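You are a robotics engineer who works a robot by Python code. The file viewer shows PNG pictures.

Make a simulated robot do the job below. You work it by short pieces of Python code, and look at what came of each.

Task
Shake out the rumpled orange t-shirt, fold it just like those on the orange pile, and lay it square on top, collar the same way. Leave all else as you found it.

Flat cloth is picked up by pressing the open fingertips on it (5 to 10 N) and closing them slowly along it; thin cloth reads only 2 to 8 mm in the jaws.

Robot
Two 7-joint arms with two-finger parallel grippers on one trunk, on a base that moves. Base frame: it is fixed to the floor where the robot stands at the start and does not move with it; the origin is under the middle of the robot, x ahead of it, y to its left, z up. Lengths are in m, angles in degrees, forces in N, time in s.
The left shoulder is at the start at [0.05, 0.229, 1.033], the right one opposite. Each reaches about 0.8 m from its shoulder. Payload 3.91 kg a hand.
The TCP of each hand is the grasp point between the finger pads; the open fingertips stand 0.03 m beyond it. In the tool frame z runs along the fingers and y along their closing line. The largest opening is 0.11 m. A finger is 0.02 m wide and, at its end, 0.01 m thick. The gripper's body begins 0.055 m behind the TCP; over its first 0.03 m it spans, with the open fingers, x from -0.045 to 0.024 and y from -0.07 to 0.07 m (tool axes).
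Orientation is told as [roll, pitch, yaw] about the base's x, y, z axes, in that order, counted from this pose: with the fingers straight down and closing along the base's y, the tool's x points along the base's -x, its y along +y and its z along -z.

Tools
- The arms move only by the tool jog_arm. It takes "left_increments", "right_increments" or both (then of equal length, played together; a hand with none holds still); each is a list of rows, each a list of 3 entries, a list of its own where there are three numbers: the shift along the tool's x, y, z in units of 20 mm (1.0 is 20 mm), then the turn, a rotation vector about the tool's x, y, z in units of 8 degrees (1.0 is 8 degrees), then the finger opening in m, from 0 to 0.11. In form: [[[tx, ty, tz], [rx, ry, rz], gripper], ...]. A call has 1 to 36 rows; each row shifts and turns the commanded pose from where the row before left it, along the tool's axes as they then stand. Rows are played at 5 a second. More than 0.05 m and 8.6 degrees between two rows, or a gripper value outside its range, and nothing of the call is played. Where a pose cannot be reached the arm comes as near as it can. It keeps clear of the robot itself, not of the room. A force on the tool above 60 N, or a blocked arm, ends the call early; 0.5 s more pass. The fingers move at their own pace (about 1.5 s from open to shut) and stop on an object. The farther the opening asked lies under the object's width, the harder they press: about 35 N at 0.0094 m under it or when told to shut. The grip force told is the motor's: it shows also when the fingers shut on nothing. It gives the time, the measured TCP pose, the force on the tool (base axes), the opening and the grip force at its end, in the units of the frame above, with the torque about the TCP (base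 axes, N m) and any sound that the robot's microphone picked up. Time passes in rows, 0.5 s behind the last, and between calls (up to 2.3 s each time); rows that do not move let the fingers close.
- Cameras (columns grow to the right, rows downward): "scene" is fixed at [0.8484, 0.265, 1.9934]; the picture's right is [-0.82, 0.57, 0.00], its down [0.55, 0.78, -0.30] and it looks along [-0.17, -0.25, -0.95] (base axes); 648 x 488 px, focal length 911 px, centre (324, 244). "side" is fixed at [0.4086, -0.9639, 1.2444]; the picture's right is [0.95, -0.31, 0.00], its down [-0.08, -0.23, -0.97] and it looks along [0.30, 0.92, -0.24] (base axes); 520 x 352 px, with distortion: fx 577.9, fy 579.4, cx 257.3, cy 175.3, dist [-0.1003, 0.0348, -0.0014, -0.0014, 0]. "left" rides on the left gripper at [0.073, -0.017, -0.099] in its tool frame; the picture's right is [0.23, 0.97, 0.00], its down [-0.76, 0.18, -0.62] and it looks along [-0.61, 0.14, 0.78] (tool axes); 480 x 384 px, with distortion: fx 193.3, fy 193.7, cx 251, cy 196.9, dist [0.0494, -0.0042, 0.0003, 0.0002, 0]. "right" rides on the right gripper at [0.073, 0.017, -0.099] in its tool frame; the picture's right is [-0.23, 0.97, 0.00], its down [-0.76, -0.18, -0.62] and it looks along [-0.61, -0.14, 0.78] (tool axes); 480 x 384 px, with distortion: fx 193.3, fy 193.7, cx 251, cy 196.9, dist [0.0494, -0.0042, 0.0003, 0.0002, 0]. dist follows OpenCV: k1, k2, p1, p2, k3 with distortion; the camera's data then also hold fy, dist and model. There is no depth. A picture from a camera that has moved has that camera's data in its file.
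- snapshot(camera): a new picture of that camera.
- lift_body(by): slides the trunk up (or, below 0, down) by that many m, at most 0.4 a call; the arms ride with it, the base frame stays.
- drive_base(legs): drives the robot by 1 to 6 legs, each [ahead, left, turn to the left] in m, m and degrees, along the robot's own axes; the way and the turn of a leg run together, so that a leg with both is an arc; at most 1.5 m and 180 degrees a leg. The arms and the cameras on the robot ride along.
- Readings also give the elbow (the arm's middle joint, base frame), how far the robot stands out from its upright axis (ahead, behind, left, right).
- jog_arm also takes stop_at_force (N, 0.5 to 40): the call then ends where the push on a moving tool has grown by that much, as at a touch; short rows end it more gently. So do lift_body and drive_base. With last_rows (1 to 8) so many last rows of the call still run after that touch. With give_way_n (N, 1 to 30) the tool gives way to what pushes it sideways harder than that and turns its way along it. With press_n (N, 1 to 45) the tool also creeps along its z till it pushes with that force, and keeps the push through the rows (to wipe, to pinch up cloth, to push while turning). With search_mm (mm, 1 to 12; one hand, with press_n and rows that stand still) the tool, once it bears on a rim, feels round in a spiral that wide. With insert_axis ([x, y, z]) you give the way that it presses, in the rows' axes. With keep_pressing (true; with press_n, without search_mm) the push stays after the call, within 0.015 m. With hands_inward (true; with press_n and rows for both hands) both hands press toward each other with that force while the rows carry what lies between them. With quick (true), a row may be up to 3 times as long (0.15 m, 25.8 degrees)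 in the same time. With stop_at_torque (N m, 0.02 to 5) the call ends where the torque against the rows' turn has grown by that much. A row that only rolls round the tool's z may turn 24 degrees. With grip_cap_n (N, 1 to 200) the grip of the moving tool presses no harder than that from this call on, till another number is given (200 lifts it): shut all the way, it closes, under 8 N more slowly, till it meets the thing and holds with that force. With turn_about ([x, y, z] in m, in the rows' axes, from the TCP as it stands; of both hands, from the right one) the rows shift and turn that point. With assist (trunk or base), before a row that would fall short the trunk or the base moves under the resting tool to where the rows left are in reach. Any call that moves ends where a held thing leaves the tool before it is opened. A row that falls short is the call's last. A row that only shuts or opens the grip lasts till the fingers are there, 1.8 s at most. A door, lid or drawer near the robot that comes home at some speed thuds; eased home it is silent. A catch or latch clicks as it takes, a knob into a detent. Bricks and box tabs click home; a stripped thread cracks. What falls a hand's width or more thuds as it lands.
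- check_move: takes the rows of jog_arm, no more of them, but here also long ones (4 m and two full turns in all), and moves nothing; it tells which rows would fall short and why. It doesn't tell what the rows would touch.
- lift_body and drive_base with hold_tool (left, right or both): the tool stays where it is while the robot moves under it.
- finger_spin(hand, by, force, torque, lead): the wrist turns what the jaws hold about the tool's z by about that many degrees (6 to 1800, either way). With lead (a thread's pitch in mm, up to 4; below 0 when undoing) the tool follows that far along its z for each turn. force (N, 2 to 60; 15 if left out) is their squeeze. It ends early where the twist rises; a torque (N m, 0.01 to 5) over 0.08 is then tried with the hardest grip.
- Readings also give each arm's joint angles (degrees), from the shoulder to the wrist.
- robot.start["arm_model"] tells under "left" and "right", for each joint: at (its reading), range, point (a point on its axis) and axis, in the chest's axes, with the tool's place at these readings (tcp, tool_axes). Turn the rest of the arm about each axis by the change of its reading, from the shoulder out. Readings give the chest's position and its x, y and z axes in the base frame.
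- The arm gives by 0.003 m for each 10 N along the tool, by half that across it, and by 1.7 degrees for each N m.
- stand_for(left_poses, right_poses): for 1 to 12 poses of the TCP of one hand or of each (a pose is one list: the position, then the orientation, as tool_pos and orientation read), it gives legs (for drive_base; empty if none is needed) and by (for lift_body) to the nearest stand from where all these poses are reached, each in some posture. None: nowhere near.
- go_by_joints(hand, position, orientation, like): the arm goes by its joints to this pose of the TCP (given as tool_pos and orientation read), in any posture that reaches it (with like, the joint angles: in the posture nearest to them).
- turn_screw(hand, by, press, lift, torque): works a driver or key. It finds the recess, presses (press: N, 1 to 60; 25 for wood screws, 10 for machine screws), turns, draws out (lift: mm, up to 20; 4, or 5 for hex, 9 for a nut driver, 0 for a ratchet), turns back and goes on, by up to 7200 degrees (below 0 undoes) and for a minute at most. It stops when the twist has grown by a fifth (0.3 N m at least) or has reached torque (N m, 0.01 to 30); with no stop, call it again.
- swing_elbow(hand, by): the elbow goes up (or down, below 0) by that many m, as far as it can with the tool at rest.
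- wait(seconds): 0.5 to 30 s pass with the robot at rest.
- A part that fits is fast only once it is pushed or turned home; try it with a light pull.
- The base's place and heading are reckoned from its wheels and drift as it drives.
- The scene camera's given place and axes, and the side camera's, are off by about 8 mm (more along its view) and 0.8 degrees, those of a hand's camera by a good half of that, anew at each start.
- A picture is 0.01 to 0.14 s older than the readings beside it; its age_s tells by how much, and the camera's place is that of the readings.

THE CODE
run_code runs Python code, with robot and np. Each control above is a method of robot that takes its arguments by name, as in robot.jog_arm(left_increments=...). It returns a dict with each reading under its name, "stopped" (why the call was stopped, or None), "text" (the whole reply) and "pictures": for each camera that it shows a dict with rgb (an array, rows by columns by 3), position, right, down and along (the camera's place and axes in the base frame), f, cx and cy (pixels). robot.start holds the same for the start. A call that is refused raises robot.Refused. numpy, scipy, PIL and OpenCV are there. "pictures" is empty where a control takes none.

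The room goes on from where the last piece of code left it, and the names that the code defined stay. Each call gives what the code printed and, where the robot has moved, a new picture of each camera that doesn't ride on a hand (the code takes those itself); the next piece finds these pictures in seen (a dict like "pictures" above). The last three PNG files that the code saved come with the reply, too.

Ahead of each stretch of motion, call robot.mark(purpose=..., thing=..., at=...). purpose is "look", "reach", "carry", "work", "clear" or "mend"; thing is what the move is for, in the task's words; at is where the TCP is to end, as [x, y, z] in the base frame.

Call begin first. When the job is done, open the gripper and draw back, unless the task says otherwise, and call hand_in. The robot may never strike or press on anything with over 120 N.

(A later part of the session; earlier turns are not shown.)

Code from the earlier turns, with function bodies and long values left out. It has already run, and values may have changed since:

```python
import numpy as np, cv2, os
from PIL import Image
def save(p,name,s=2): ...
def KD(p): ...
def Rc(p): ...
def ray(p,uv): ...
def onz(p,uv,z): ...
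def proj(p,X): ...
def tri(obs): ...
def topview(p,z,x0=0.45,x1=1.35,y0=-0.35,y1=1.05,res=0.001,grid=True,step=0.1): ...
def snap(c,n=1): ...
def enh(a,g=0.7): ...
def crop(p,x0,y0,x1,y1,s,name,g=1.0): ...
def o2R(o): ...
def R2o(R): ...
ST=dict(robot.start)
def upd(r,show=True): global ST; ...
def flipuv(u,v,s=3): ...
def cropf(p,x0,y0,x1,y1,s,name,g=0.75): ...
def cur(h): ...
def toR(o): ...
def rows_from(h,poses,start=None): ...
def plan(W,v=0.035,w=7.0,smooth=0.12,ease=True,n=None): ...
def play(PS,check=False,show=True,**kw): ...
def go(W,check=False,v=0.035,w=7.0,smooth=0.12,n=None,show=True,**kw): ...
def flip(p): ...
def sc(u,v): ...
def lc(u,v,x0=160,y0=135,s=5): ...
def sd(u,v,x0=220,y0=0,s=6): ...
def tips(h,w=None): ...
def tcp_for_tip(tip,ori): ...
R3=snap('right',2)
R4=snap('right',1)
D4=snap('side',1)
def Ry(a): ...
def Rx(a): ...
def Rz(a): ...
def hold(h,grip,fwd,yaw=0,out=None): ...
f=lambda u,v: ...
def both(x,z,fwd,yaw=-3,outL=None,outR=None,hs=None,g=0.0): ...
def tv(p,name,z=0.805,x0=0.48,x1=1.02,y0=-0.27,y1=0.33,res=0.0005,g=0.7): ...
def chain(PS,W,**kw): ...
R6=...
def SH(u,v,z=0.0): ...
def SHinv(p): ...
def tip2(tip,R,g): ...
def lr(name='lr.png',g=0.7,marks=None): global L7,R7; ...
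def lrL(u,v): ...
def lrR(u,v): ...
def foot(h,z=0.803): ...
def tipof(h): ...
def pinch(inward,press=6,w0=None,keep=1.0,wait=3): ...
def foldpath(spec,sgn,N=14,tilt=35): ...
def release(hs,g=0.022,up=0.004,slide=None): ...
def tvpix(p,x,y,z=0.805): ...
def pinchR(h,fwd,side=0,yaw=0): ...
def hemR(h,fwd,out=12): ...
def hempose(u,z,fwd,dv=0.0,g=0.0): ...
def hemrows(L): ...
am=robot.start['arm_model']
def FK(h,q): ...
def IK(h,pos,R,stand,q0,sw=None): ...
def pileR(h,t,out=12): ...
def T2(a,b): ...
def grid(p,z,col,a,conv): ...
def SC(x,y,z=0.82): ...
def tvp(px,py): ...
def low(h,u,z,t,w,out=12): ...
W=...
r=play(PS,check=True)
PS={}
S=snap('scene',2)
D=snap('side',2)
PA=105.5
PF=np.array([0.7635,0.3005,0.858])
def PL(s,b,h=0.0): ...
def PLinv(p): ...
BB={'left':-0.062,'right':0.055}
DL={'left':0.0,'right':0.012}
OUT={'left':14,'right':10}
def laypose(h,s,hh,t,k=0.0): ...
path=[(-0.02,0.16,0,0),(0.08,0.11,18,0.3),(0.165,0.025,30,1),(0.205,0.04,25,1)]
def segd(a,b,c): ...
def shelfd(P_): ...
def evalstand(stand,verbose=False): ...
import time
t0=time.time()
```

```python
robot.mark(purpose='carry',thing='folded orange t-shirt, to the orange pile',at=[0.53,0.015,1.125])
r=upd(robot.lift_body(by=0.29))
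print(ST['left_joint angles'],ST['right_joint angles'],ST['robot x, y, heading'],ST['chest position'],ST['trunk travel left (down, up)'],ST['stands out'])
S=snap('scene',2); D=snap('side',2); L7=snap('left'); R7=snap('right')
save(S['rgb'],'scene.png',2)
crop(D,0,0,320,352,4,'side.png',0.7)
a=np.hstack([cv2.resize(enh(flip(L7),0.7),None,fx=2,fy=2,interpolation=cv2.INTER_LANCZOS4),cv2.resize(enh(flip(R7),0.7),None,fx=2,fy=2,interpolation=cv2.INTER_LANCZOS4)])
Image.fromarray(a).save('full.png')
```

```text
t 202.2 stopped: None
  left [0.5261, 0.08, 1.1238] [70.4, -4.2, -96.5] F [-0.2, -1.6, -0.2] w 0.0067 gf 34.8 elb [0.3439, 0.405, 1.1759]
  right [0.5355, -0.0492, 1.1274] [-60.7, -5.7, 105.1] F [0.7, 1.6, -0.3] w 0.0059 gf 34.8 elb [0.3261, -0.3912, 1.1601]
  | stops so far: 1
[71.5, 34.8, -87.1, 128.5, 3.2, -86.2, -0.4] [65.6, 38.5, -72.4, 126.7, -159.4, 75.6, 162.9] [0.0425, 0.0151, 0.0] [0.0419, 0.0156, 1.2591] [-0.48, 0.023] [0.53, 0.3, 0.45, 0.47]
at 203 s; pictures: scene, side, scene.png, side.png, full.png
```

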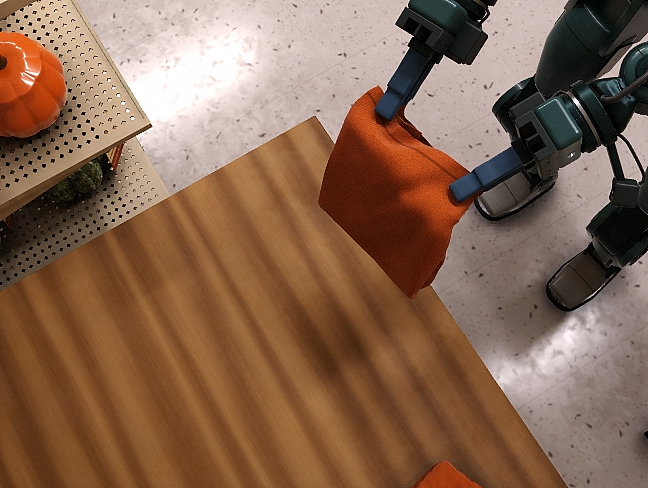

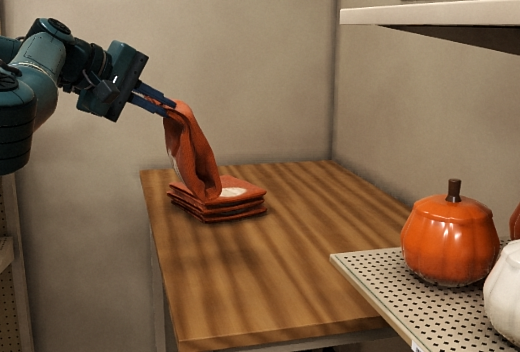

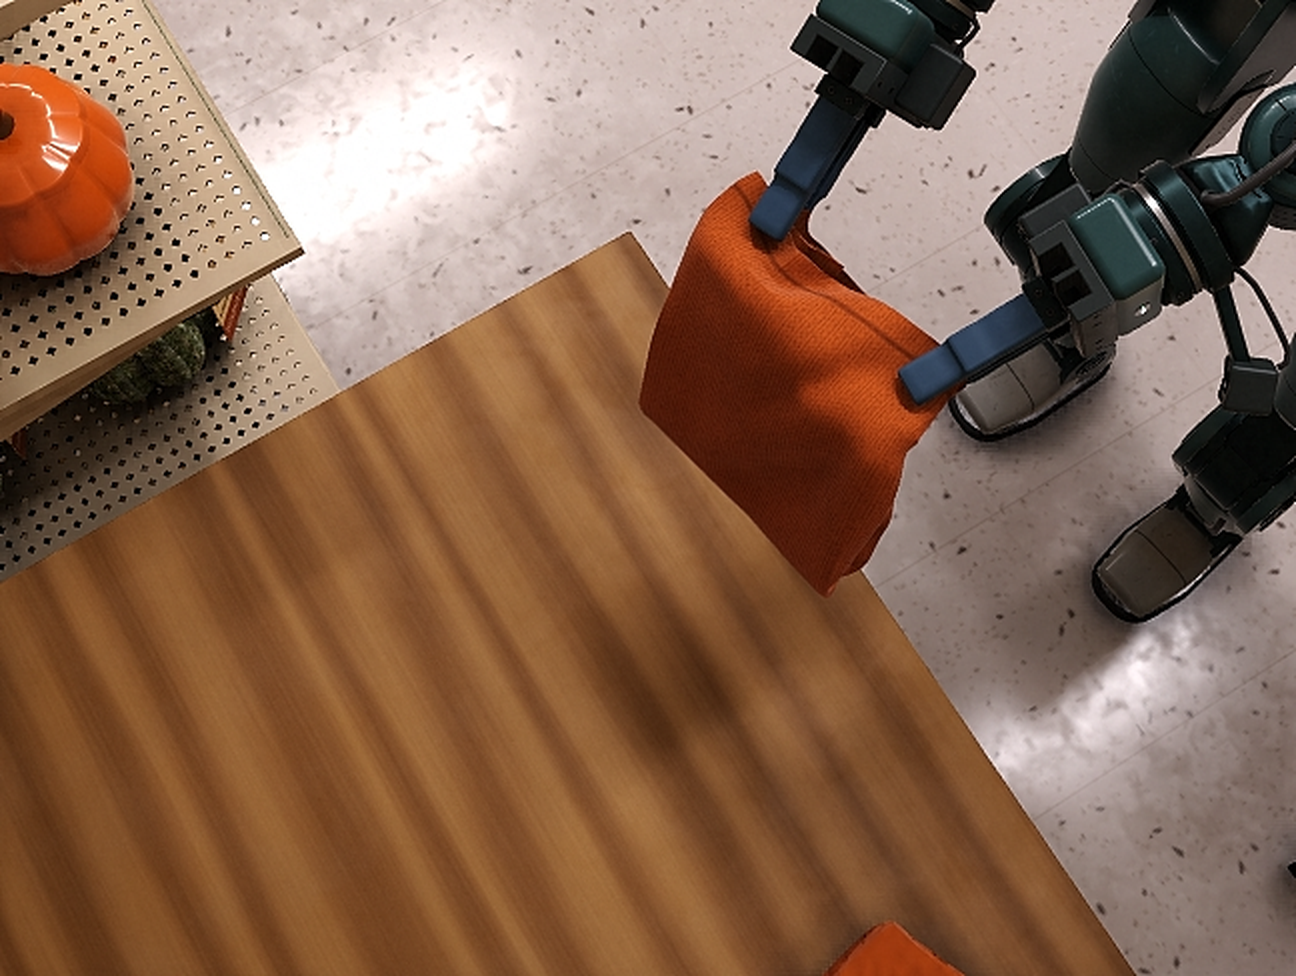

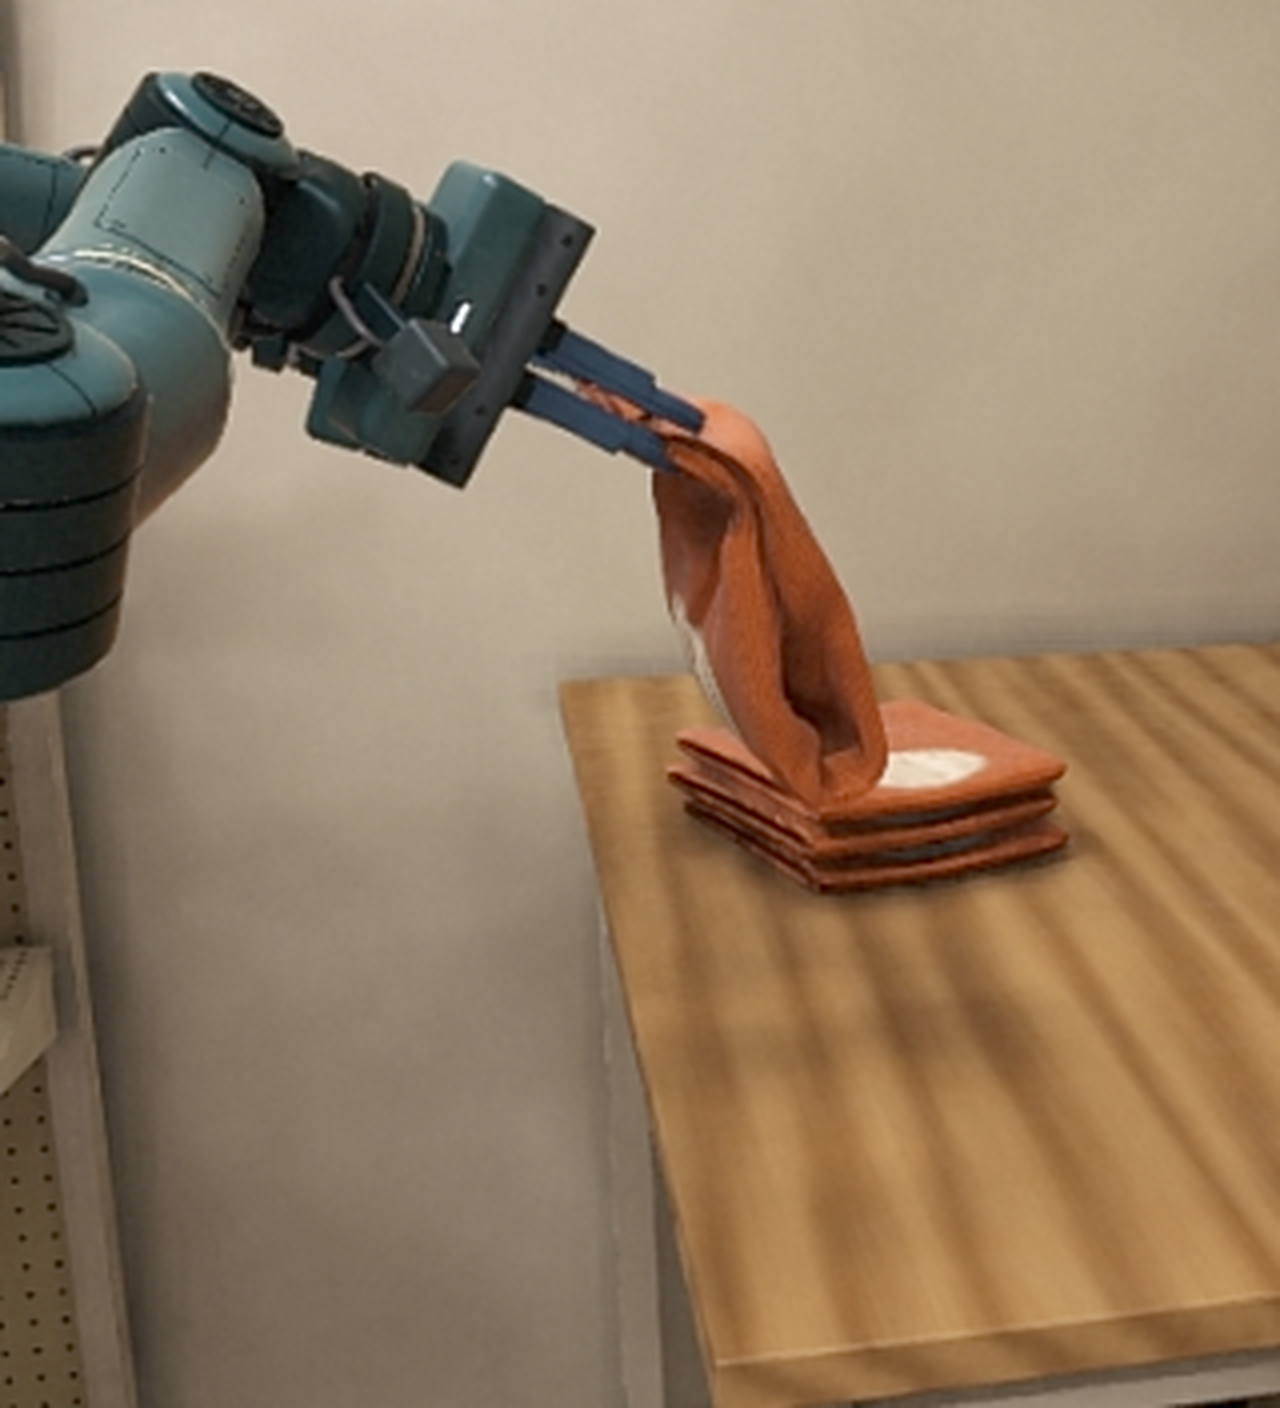

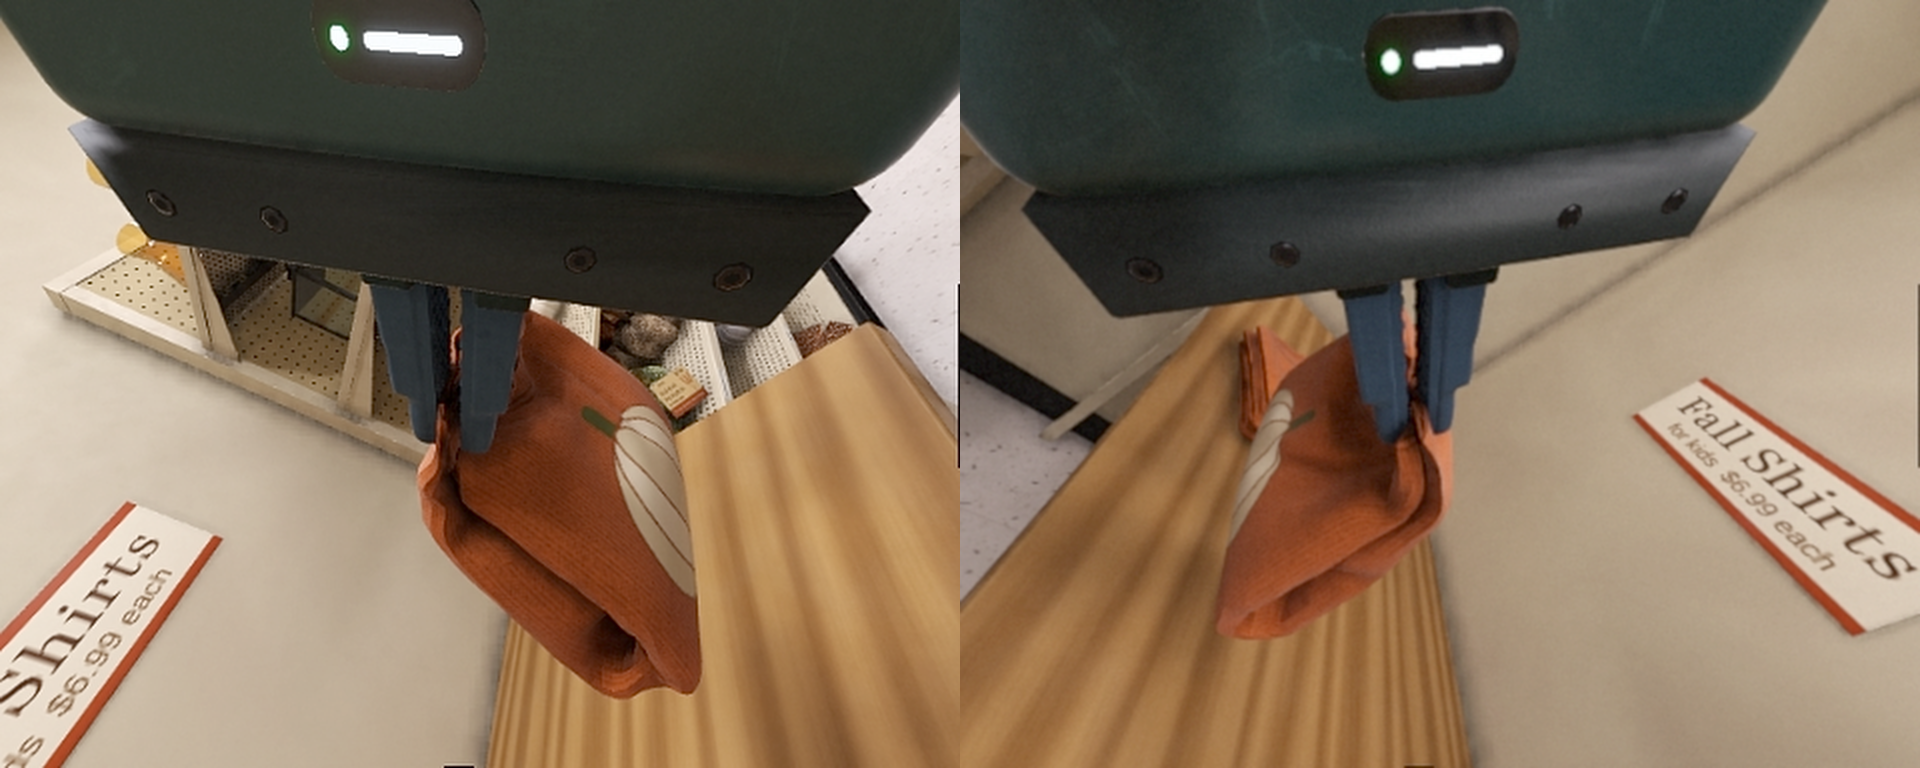

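```python
a=cv2.resize(enh(D4['rgb'][:, :260],0.6),None,fx=4,fy=4,interpolation=cv2.INTER_LANCZOS4)
for zz in(0.7,0.8,0.9,1.0):
    for xx in np.arange(0.25,0.56,0.05):
        u=proj(D4,[xx,-0.145,zz])[0]
        if u[0]>-10: q=(int(u[0]*4),int(u[1]*4)); cv2.circle(a,q,3,(0,255,0),-1); cv2.putText(a,'%.2f,%.1f'%(xx,zz),q,0,0.45,(0,255,0),1)
Image.fromarray(a).save('d4.png')
c3=lc(283,353,320,40,4); c4=lc(958-640,478,320,40,4)
print('shelf corner',tri([(R3,c3),(R4,c4)]))
for zz in(0.6,0.62,0.64): print(zz,onz(R3,c3,zz).round(3),onz(R4,c4,zz).round(3))
print('back corner',tri([(R3,lc(320,552,320,40,4)),(R4,lc(980-640,703,320,40,4))]))
print('next level',[onz(R3,lc(632,462,320,40,4),zz).round(3) for zz in(0.88,0.91,0.94)],[onz(R3,lc(632,700,320,40,4),zz).round(3) for zz in(0.88,0.91,0.94)])
print('bottom deck',[onz(R6,lc(1475-1280,903,320,40,4),zz).round(3) for zz in(0.1,0.13,0.16)])
print(robot.stand_for(left_poses=[list(laypose('left',*x)[0])+list(R2o(laypose('left',*x)[1])) for x in path],right_poses=[list(laypose('right',*x)[0])+list(R2o(laypose('right',*x)[1])) for x in path])['text'])
```

```text
shelf corner (array([0.1641, 0.5619, 0.5907]), [0.0003, 0.0003])
0.6 [0.171 0.551 0.6  ] [0.173 0.553 0.6  ]
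0.62 [0.186 0.529 0.62 ] [0.192 0.532 0.62 ]
0.64 [0.201 0.507 0.64 ] [0.211 0.511 0.64 ]
back corner (array([0.204 , 0.8372, 0.6262]), [0.0002, 0.0002])
next level [array([0.181, 0.541, 0.88 ]), array([0.219, 0.483, 0.91 ]), array([0.257, 0.426, 0.94 ])] [array([0.168, 0.899, 0.88 ]), array([0.207, 0.813, 0.91 ]), array([0.246, 0.726, 0.94 ])]
bottom deck [array([0.158, 0.507, 0.1  ]), array([0.173, 0.491, 0.13 ]), array([0.188, 0.475, 0.16 ])]
legs: None
by: None
at 203 s; pictures: scene, side, d4.png
```

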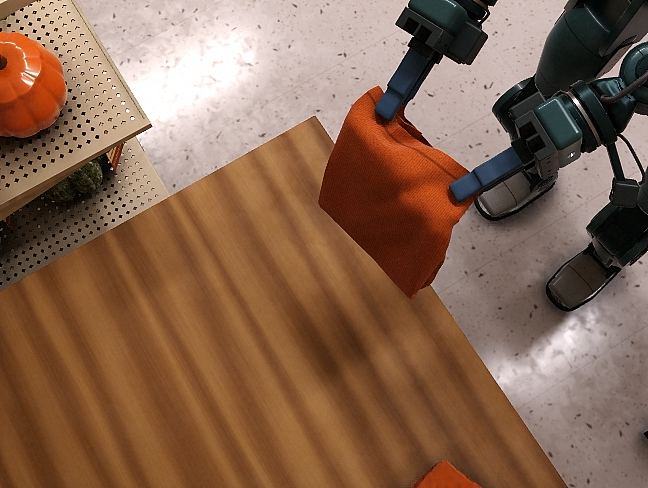

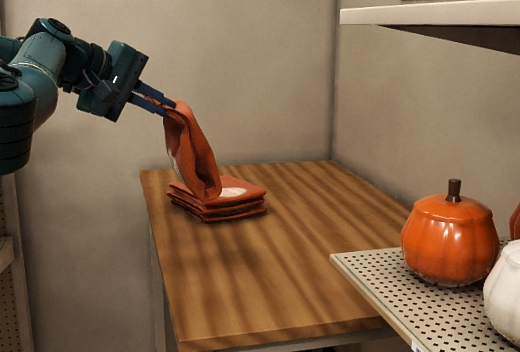

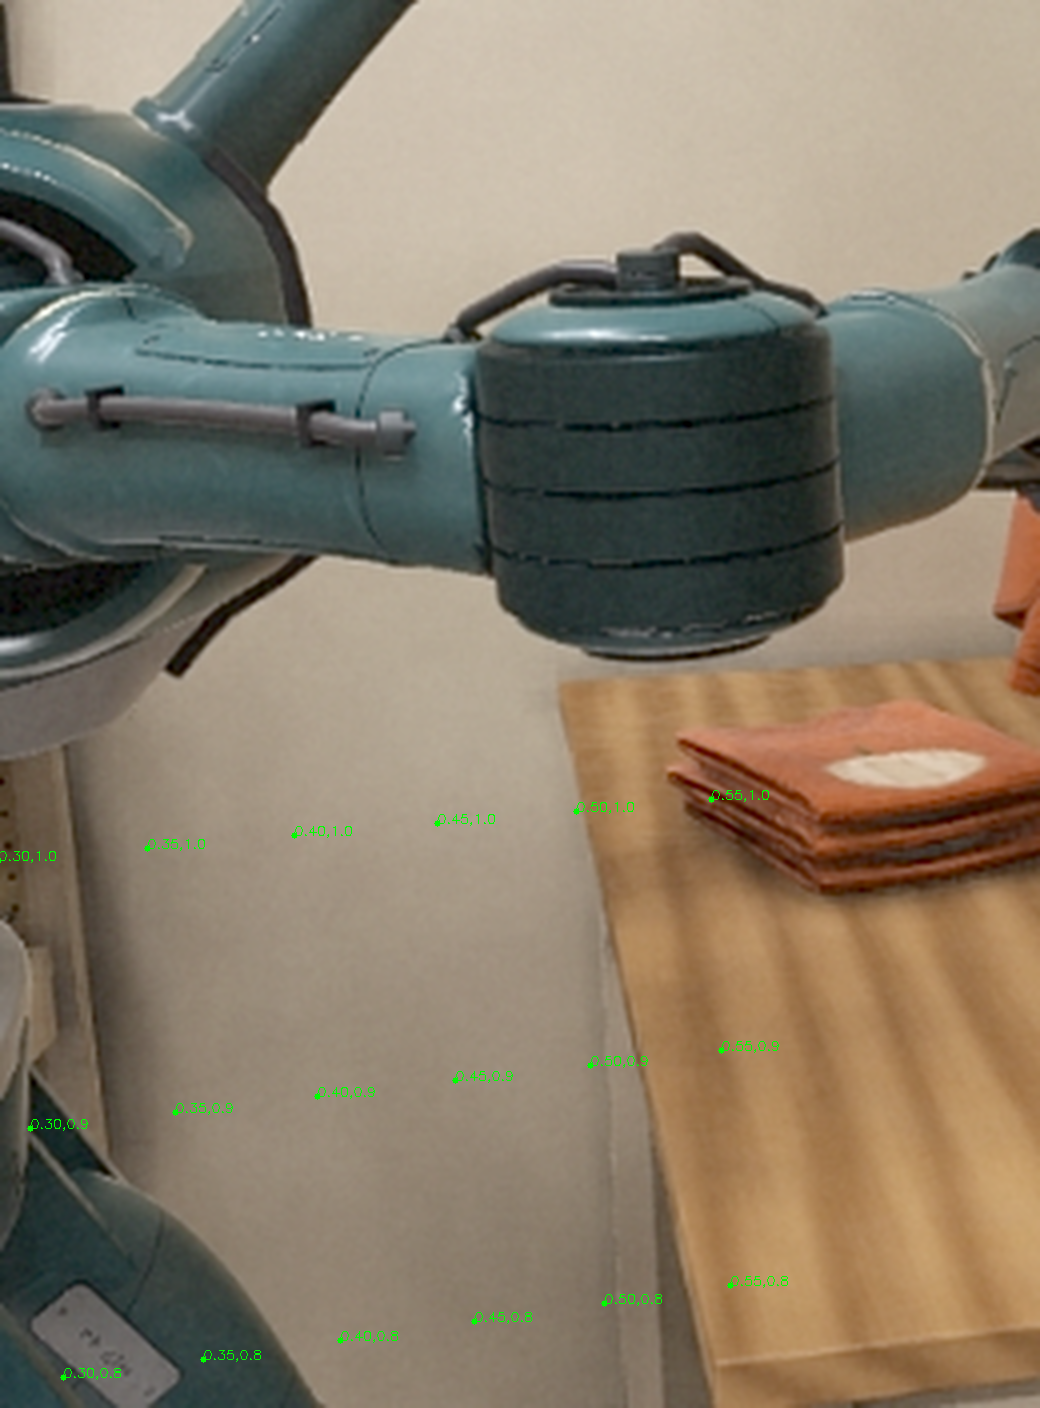

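```python
OUT={'left':15,'right':3}
path=[(-0.02,0.16,0,0),(0.08,0.11,18,0.3),(0.165,0.025,28,1),(0.20,0.04,18,1)]
def shelfd(P_):
    pts=np.linspace(P_[1],P_[3],12); return min(np.hypot(max(p[0]-0.19,0),max(0.53-p[1],0)) for p in pts)
for hd in(38,42,46,50):
  for bx,by in((0.35,0.16),(0.35,0.18),(0.35,0.20),(0.35,0.22),(0.365,0.19)):
    print(hd,bx,by,*evalstand((bx,by,hd,1.26)))
evalstand((0.355,0.19,43,1.26),True)
```

```text
38 0.35 0.16 {'left': [15, 31, 40, 36], 'right': [25, 13, -25, -20]} 0.089
38 0.35 0.18 {'left': [13, 31, 38, 35], 'right': [25, 13, -14, -8]} 0.089
38 0.35 0.2 {'left': [10, 31, 36, 33], 'right': [25, 13, 4, 10]} 0.088
38 0.35 0.22 {'left': [6, 31, 35, 32], 'right': [25, 13, 14, 17]} 0.087
38 0.365 0.19 {'left': [12, 27, 34, 31], 'right': [25, 13, -4, 6]} 0.098
42 0.35 0.16 {'left': [12, 35, 43, 40], 'right': [25, 13, -17, -11]} 0.082
42 0.35 0.18 {'left': [9, 34, 41, 38], 'right': [25, 13, 3, 11]} 0.081
42 0.35 0.2 {'left': [6, 34, 40, 37], 'right': [25, 13, 14, 19]} 0.08
42 0.35 0.22 {'left': [3, 33, 39, 35], 'right': [25, 13, 14, 21]} 0.078
42 0.365 0.19 {'left': [9, 31, 38, 34], 'right': [25, 14, 13, 16]} 0.089
46 0.35 0.16 {'left': [8, 37, 47, 44], 'right': [25, 13, -3, 13]} 0.077
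46 0.35 0.18 {'left': [5, 34, 45, 42], 'right': [25, 13, 14, 21]} 0.076
46 0.35 0.2 {'left': [2, 32, 44, 40], 'right': [25, 14, 14, 21]} 0.073
46 0.35 0.22 {'left': [-5, 29, 42, 39], 'right': [25, 14, 14, 21]} 0.07
46 0.365 0.19 {'left': [5, 34, 41, 38], 'right': [25, 14, 14, 21]} 0.082
50 0.35 0.16 {'left': [5, 32, 46, 47], 'right': [25, 14, 14, 21]} 0.072
50 0.35 0.18 {'left': [2, 30, 45, 45], 'right': [25, 14, 14, 21]} 0.069
50 0.35 0.2 {'left': [-6, 28, 43, 44], 'right': [24, 14, 14, 21]} 0.067
50 0.35 0.22 {'left': [-18, 25, 42, 43], 'right': [22, 14, 14, 21]} 0.063
50 0.365 0.19 {'left': [2, 31, 45, 42], 'right': [23, 14, 14, 21]} 0.076
left (-0.02, 0.16, 0, 0) [ 72. -16. -84.  95.  59. -99.  78.] sw 70 elb [0.51 0.51 1.17] wr [0.65 0.25 1.23]
left (0.08, 0.11, 18, 0.3) [ 65.  14. -83. 110.  61. -76.  68.] sw 70 elb [0.4  0.63 1.13] wr [0.61 0.41 1.17]
left (0.165, 0.025, 28, 1) [ 52.  30. -80. 104.  67. -58.  44.] sw 70 elb [0.31 0.65 1.09] wr [0.58 0.52 1.07]
left (0.2, 0.04, 18, 1) [ 55.  31. -78. 107.  61. -68.  47.] sw 70 elb [0.31 0.66 1.1 ] wr [0.58 0.52 1.1 ]
right (-0.02, 0.16, 0, 0) [ 88.  58. -90. 113. -88.  90.  83.] sw 90 elb [ 0.86 -0.    1.25] wr [0.83 0.3  1.25]
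right (0.08, 0.11, 18, 0.3) [ 83.  26. -93.  86. -94. 102.  89.] sw 90 elb [0.84 0.17 1.22] wr [0.79 0.46 1.19]
right (0.165, 0.025, 28, 1) [  73.   -8.  -98.   35. -101.  101.   73.] sw 90 elb [0.72 0.3  1.17] wr [0.75 0.59 1.08]
right (0.2, 0.04, 18, 1) [ 76.  -5. -97.  41. -97.  94.  76.] sw 90 elb [0.74 0.3  1.18] wr [0.75 0.59 1.11]
at 203 s; pictures: none, as the robot has not moved
```

```python
def arc_to(x,y,hd):
    x0,y0,h0=ST['robot x, y, heading']; th=np.radians(hd-h0); d=(Rz(-h0)@np.array([x-x0,y-y0,0]))[:2]
    V=np.array([[np.sin(th),-(1-np.cos(th))],[1-np.cos(th),np.sin(th)]])/th if abs(th)>1e-4 else np.eye(2)
    a=np.linalg.solve(V,d); return np.array([a[0],a[1],hd-h0])
leg=arc_to(0.355,0.19,42); print(leg)
robot.mark(purpose='carry',thing='folded orange t-shirt, to the orange pile',at=[0.72,0.5,1.125])
r=upd(robot.drive_base(legs=[(leg*0.68).tolist()]))
print(ST['robot x, y, heading'],ST['chest position'],ST['stands out'])
S=snap('scene',2); D=snap('side',2); L7=snap('left'); R7=snap('right')
save(S['rgb'],'scene.png',2)
crop(D,0,0,320,352,4,'side.png',0.7)
def full():
    a=np.hstack([cv2.resize(enh(flip(L7),0.7),None,fx=2,fy=2,interpolation=cv2.INTER_LANCZOS4),cv2.resize(enh(flip(R7),0.7),None,fx=2,fy=2,interpolation=cv2.INTER_LANCZOS4)])
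    Image.fromarray(a).save('full.png')
full()
```

```text
[ 0.3625  0.0525 42.    ]
t 204.7 stopped: None
  left [0.6585, 0.4019, 1.1247] [70.5, -4.1, -67.2] F [0.7, -1.6, -0.1] w 0.0067 gf 34.9 elb [0.3412, 0.5969, 1.176]
  right [0.73, 0.2942, 1.1283] [-60.8, -5.8, 134.4] F [-0.4, 1.8, -0.4] w 0.0059 gf 34.7 elb [0.7159, -0.1059, 1.16]
  | stops so far: 1
[0.2697, 0.1175, 29.3] [0.2679, 0.1089, 1.2592] [0.52, 0.3, 0.45, 0.47]
at 206 s; pictures: scene, side, scene.png, side.png, full.png
```

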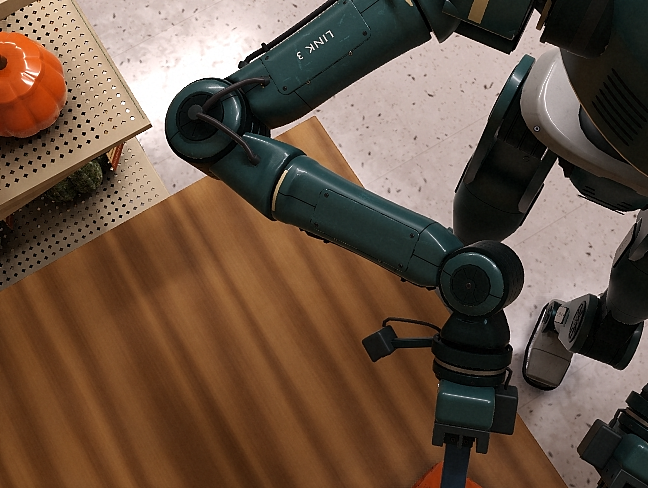

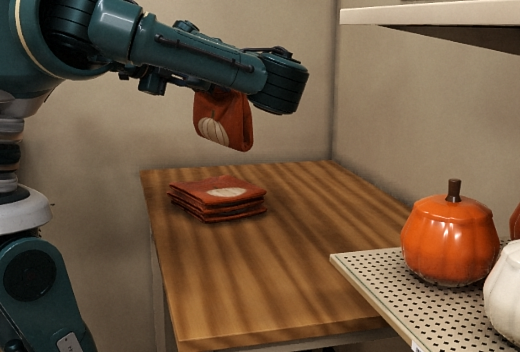

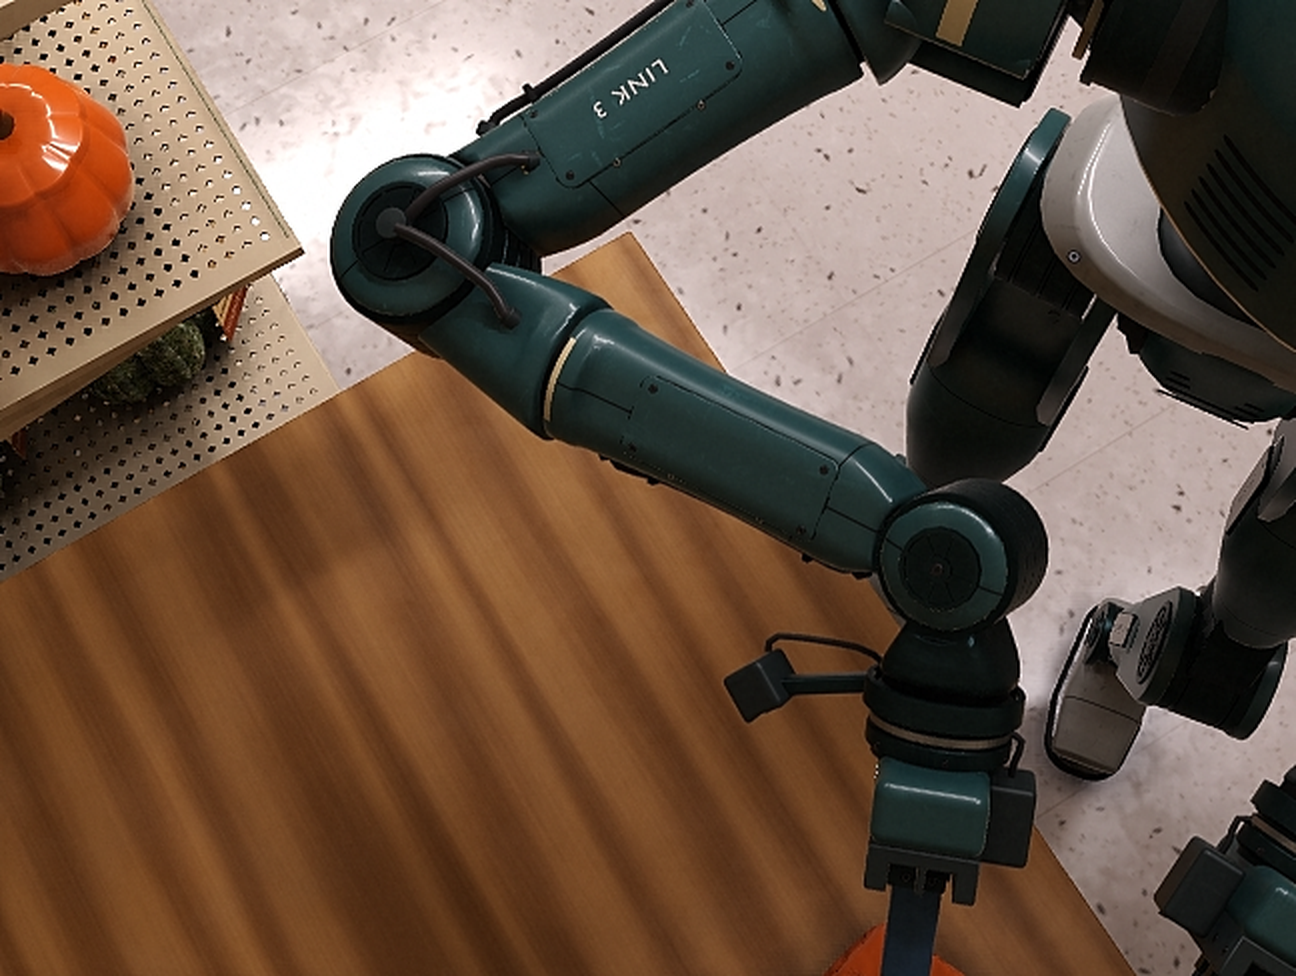

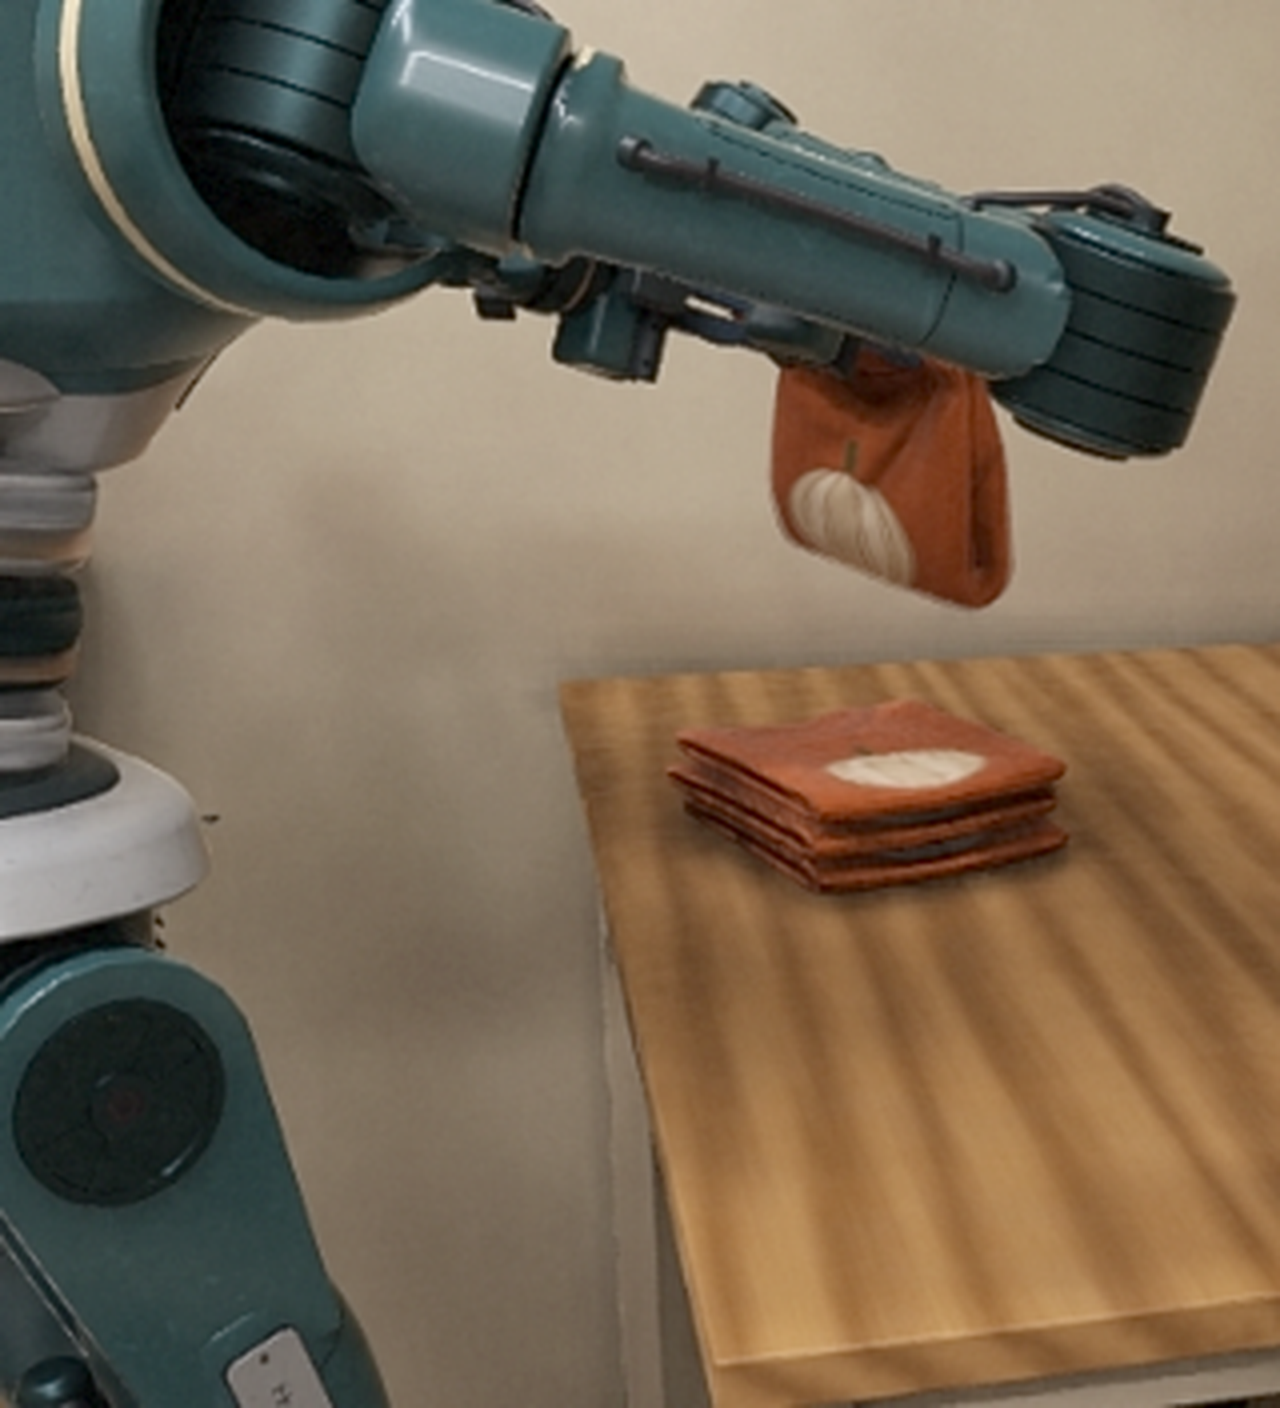

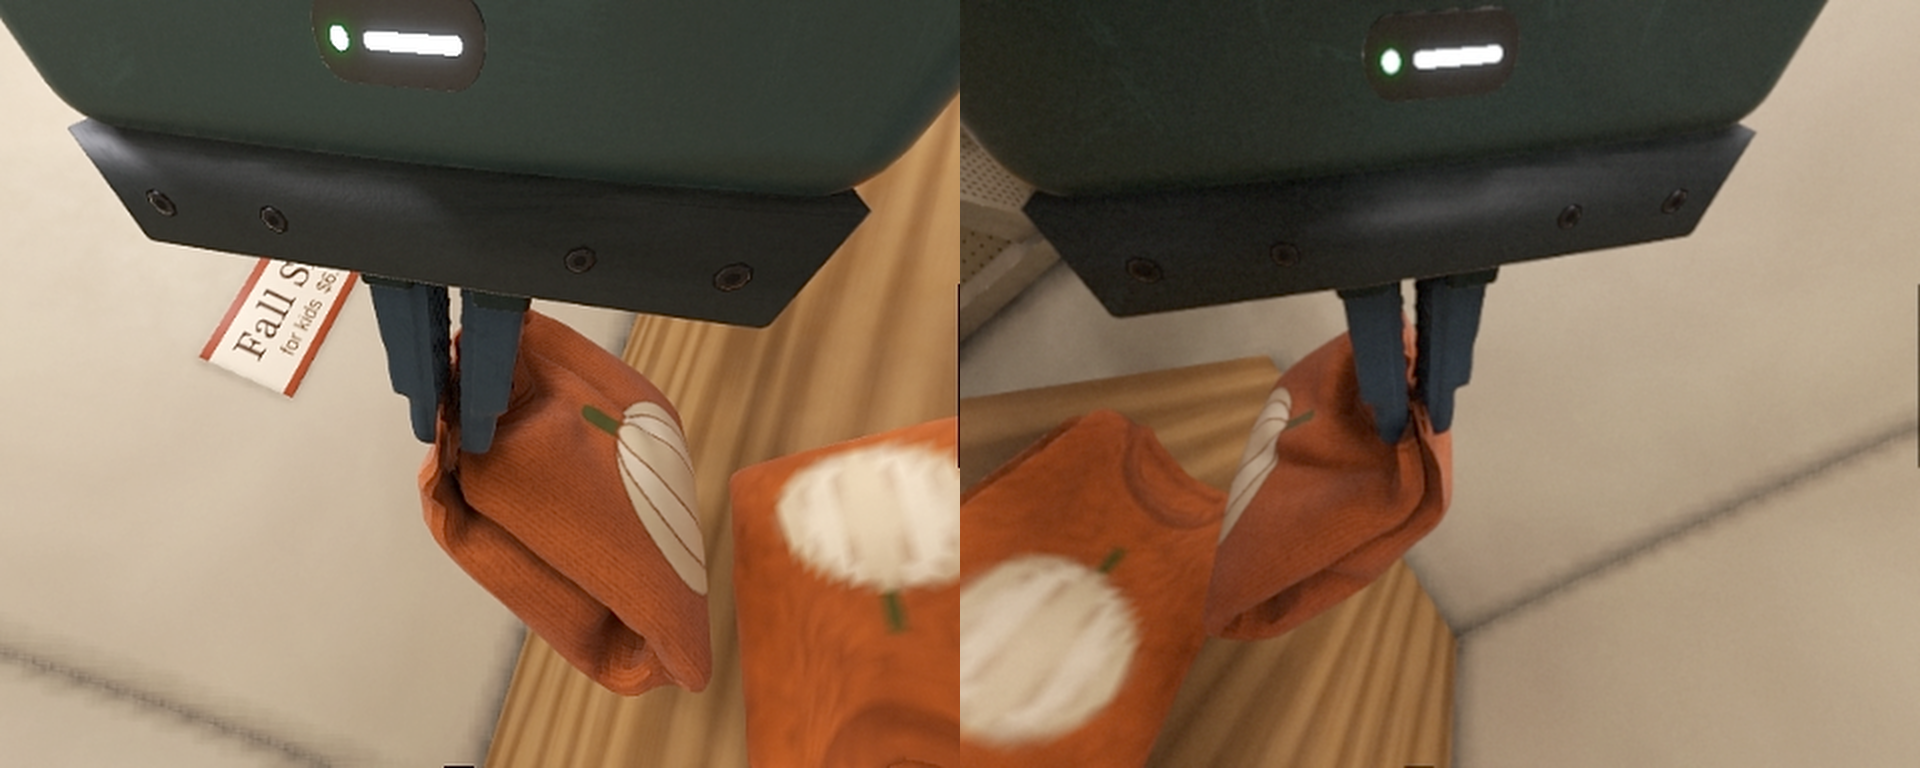

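```python
leg=arc_to(0.355,0.192,42); print(leg)
r=upd(robot.drive_base(legs=[leg.tolist()]))
print(ST['robot x, y, heading'],ST['chest position'],ST['stands out'],ST['chest axes'])
S=snap('scene',2); D=snap('side',2); L7=snap('left'); R7=snap('right')
save(S['rgb'],'scene.png',2)
crop(D,0,0,360,352,4,'side.png',0.7)
full()
```

```text
[ 0.113   0.0108 12.7   ]
t 209.8 stopped: stopped in leg 1: the robot was blocked (the scanner: something stands in the base's way); the commanded pose is now the measured one
  left [0.6661, 0.4541, 1.1242] [70.4, -4.1, -62.9] F [0.9, -1.2, -0.2] w 0.0067 gf 35.5 elb [0.3339, 0.624, 1.176]
  right [0.7455, 0.352, 1.1278] [-60.7, -5.8, 138.8] F [-0.4, 1.7, -0.2] w 0.0059 gf 34.2 elb [0.7609, -0.0489, 1.1601]
  | stops so far: 2
  | stopped in leg 1: the robot was blocked (the scanner: something stands in the base's way); the commanded pose is now the measured one
[0.3009, 0.1322, 33.8] [0.2993, 0.1321, 1.2592] [0.52, 0.3, 0.45, 0.47] [[0.8316, 0.5554, -0.0001], [-0.5554, 0.8316, 0.0], [0.0001, 0.0, 1.0]]
at 210 s; pictures: scene, side, scene.png, side.png, full.png
```

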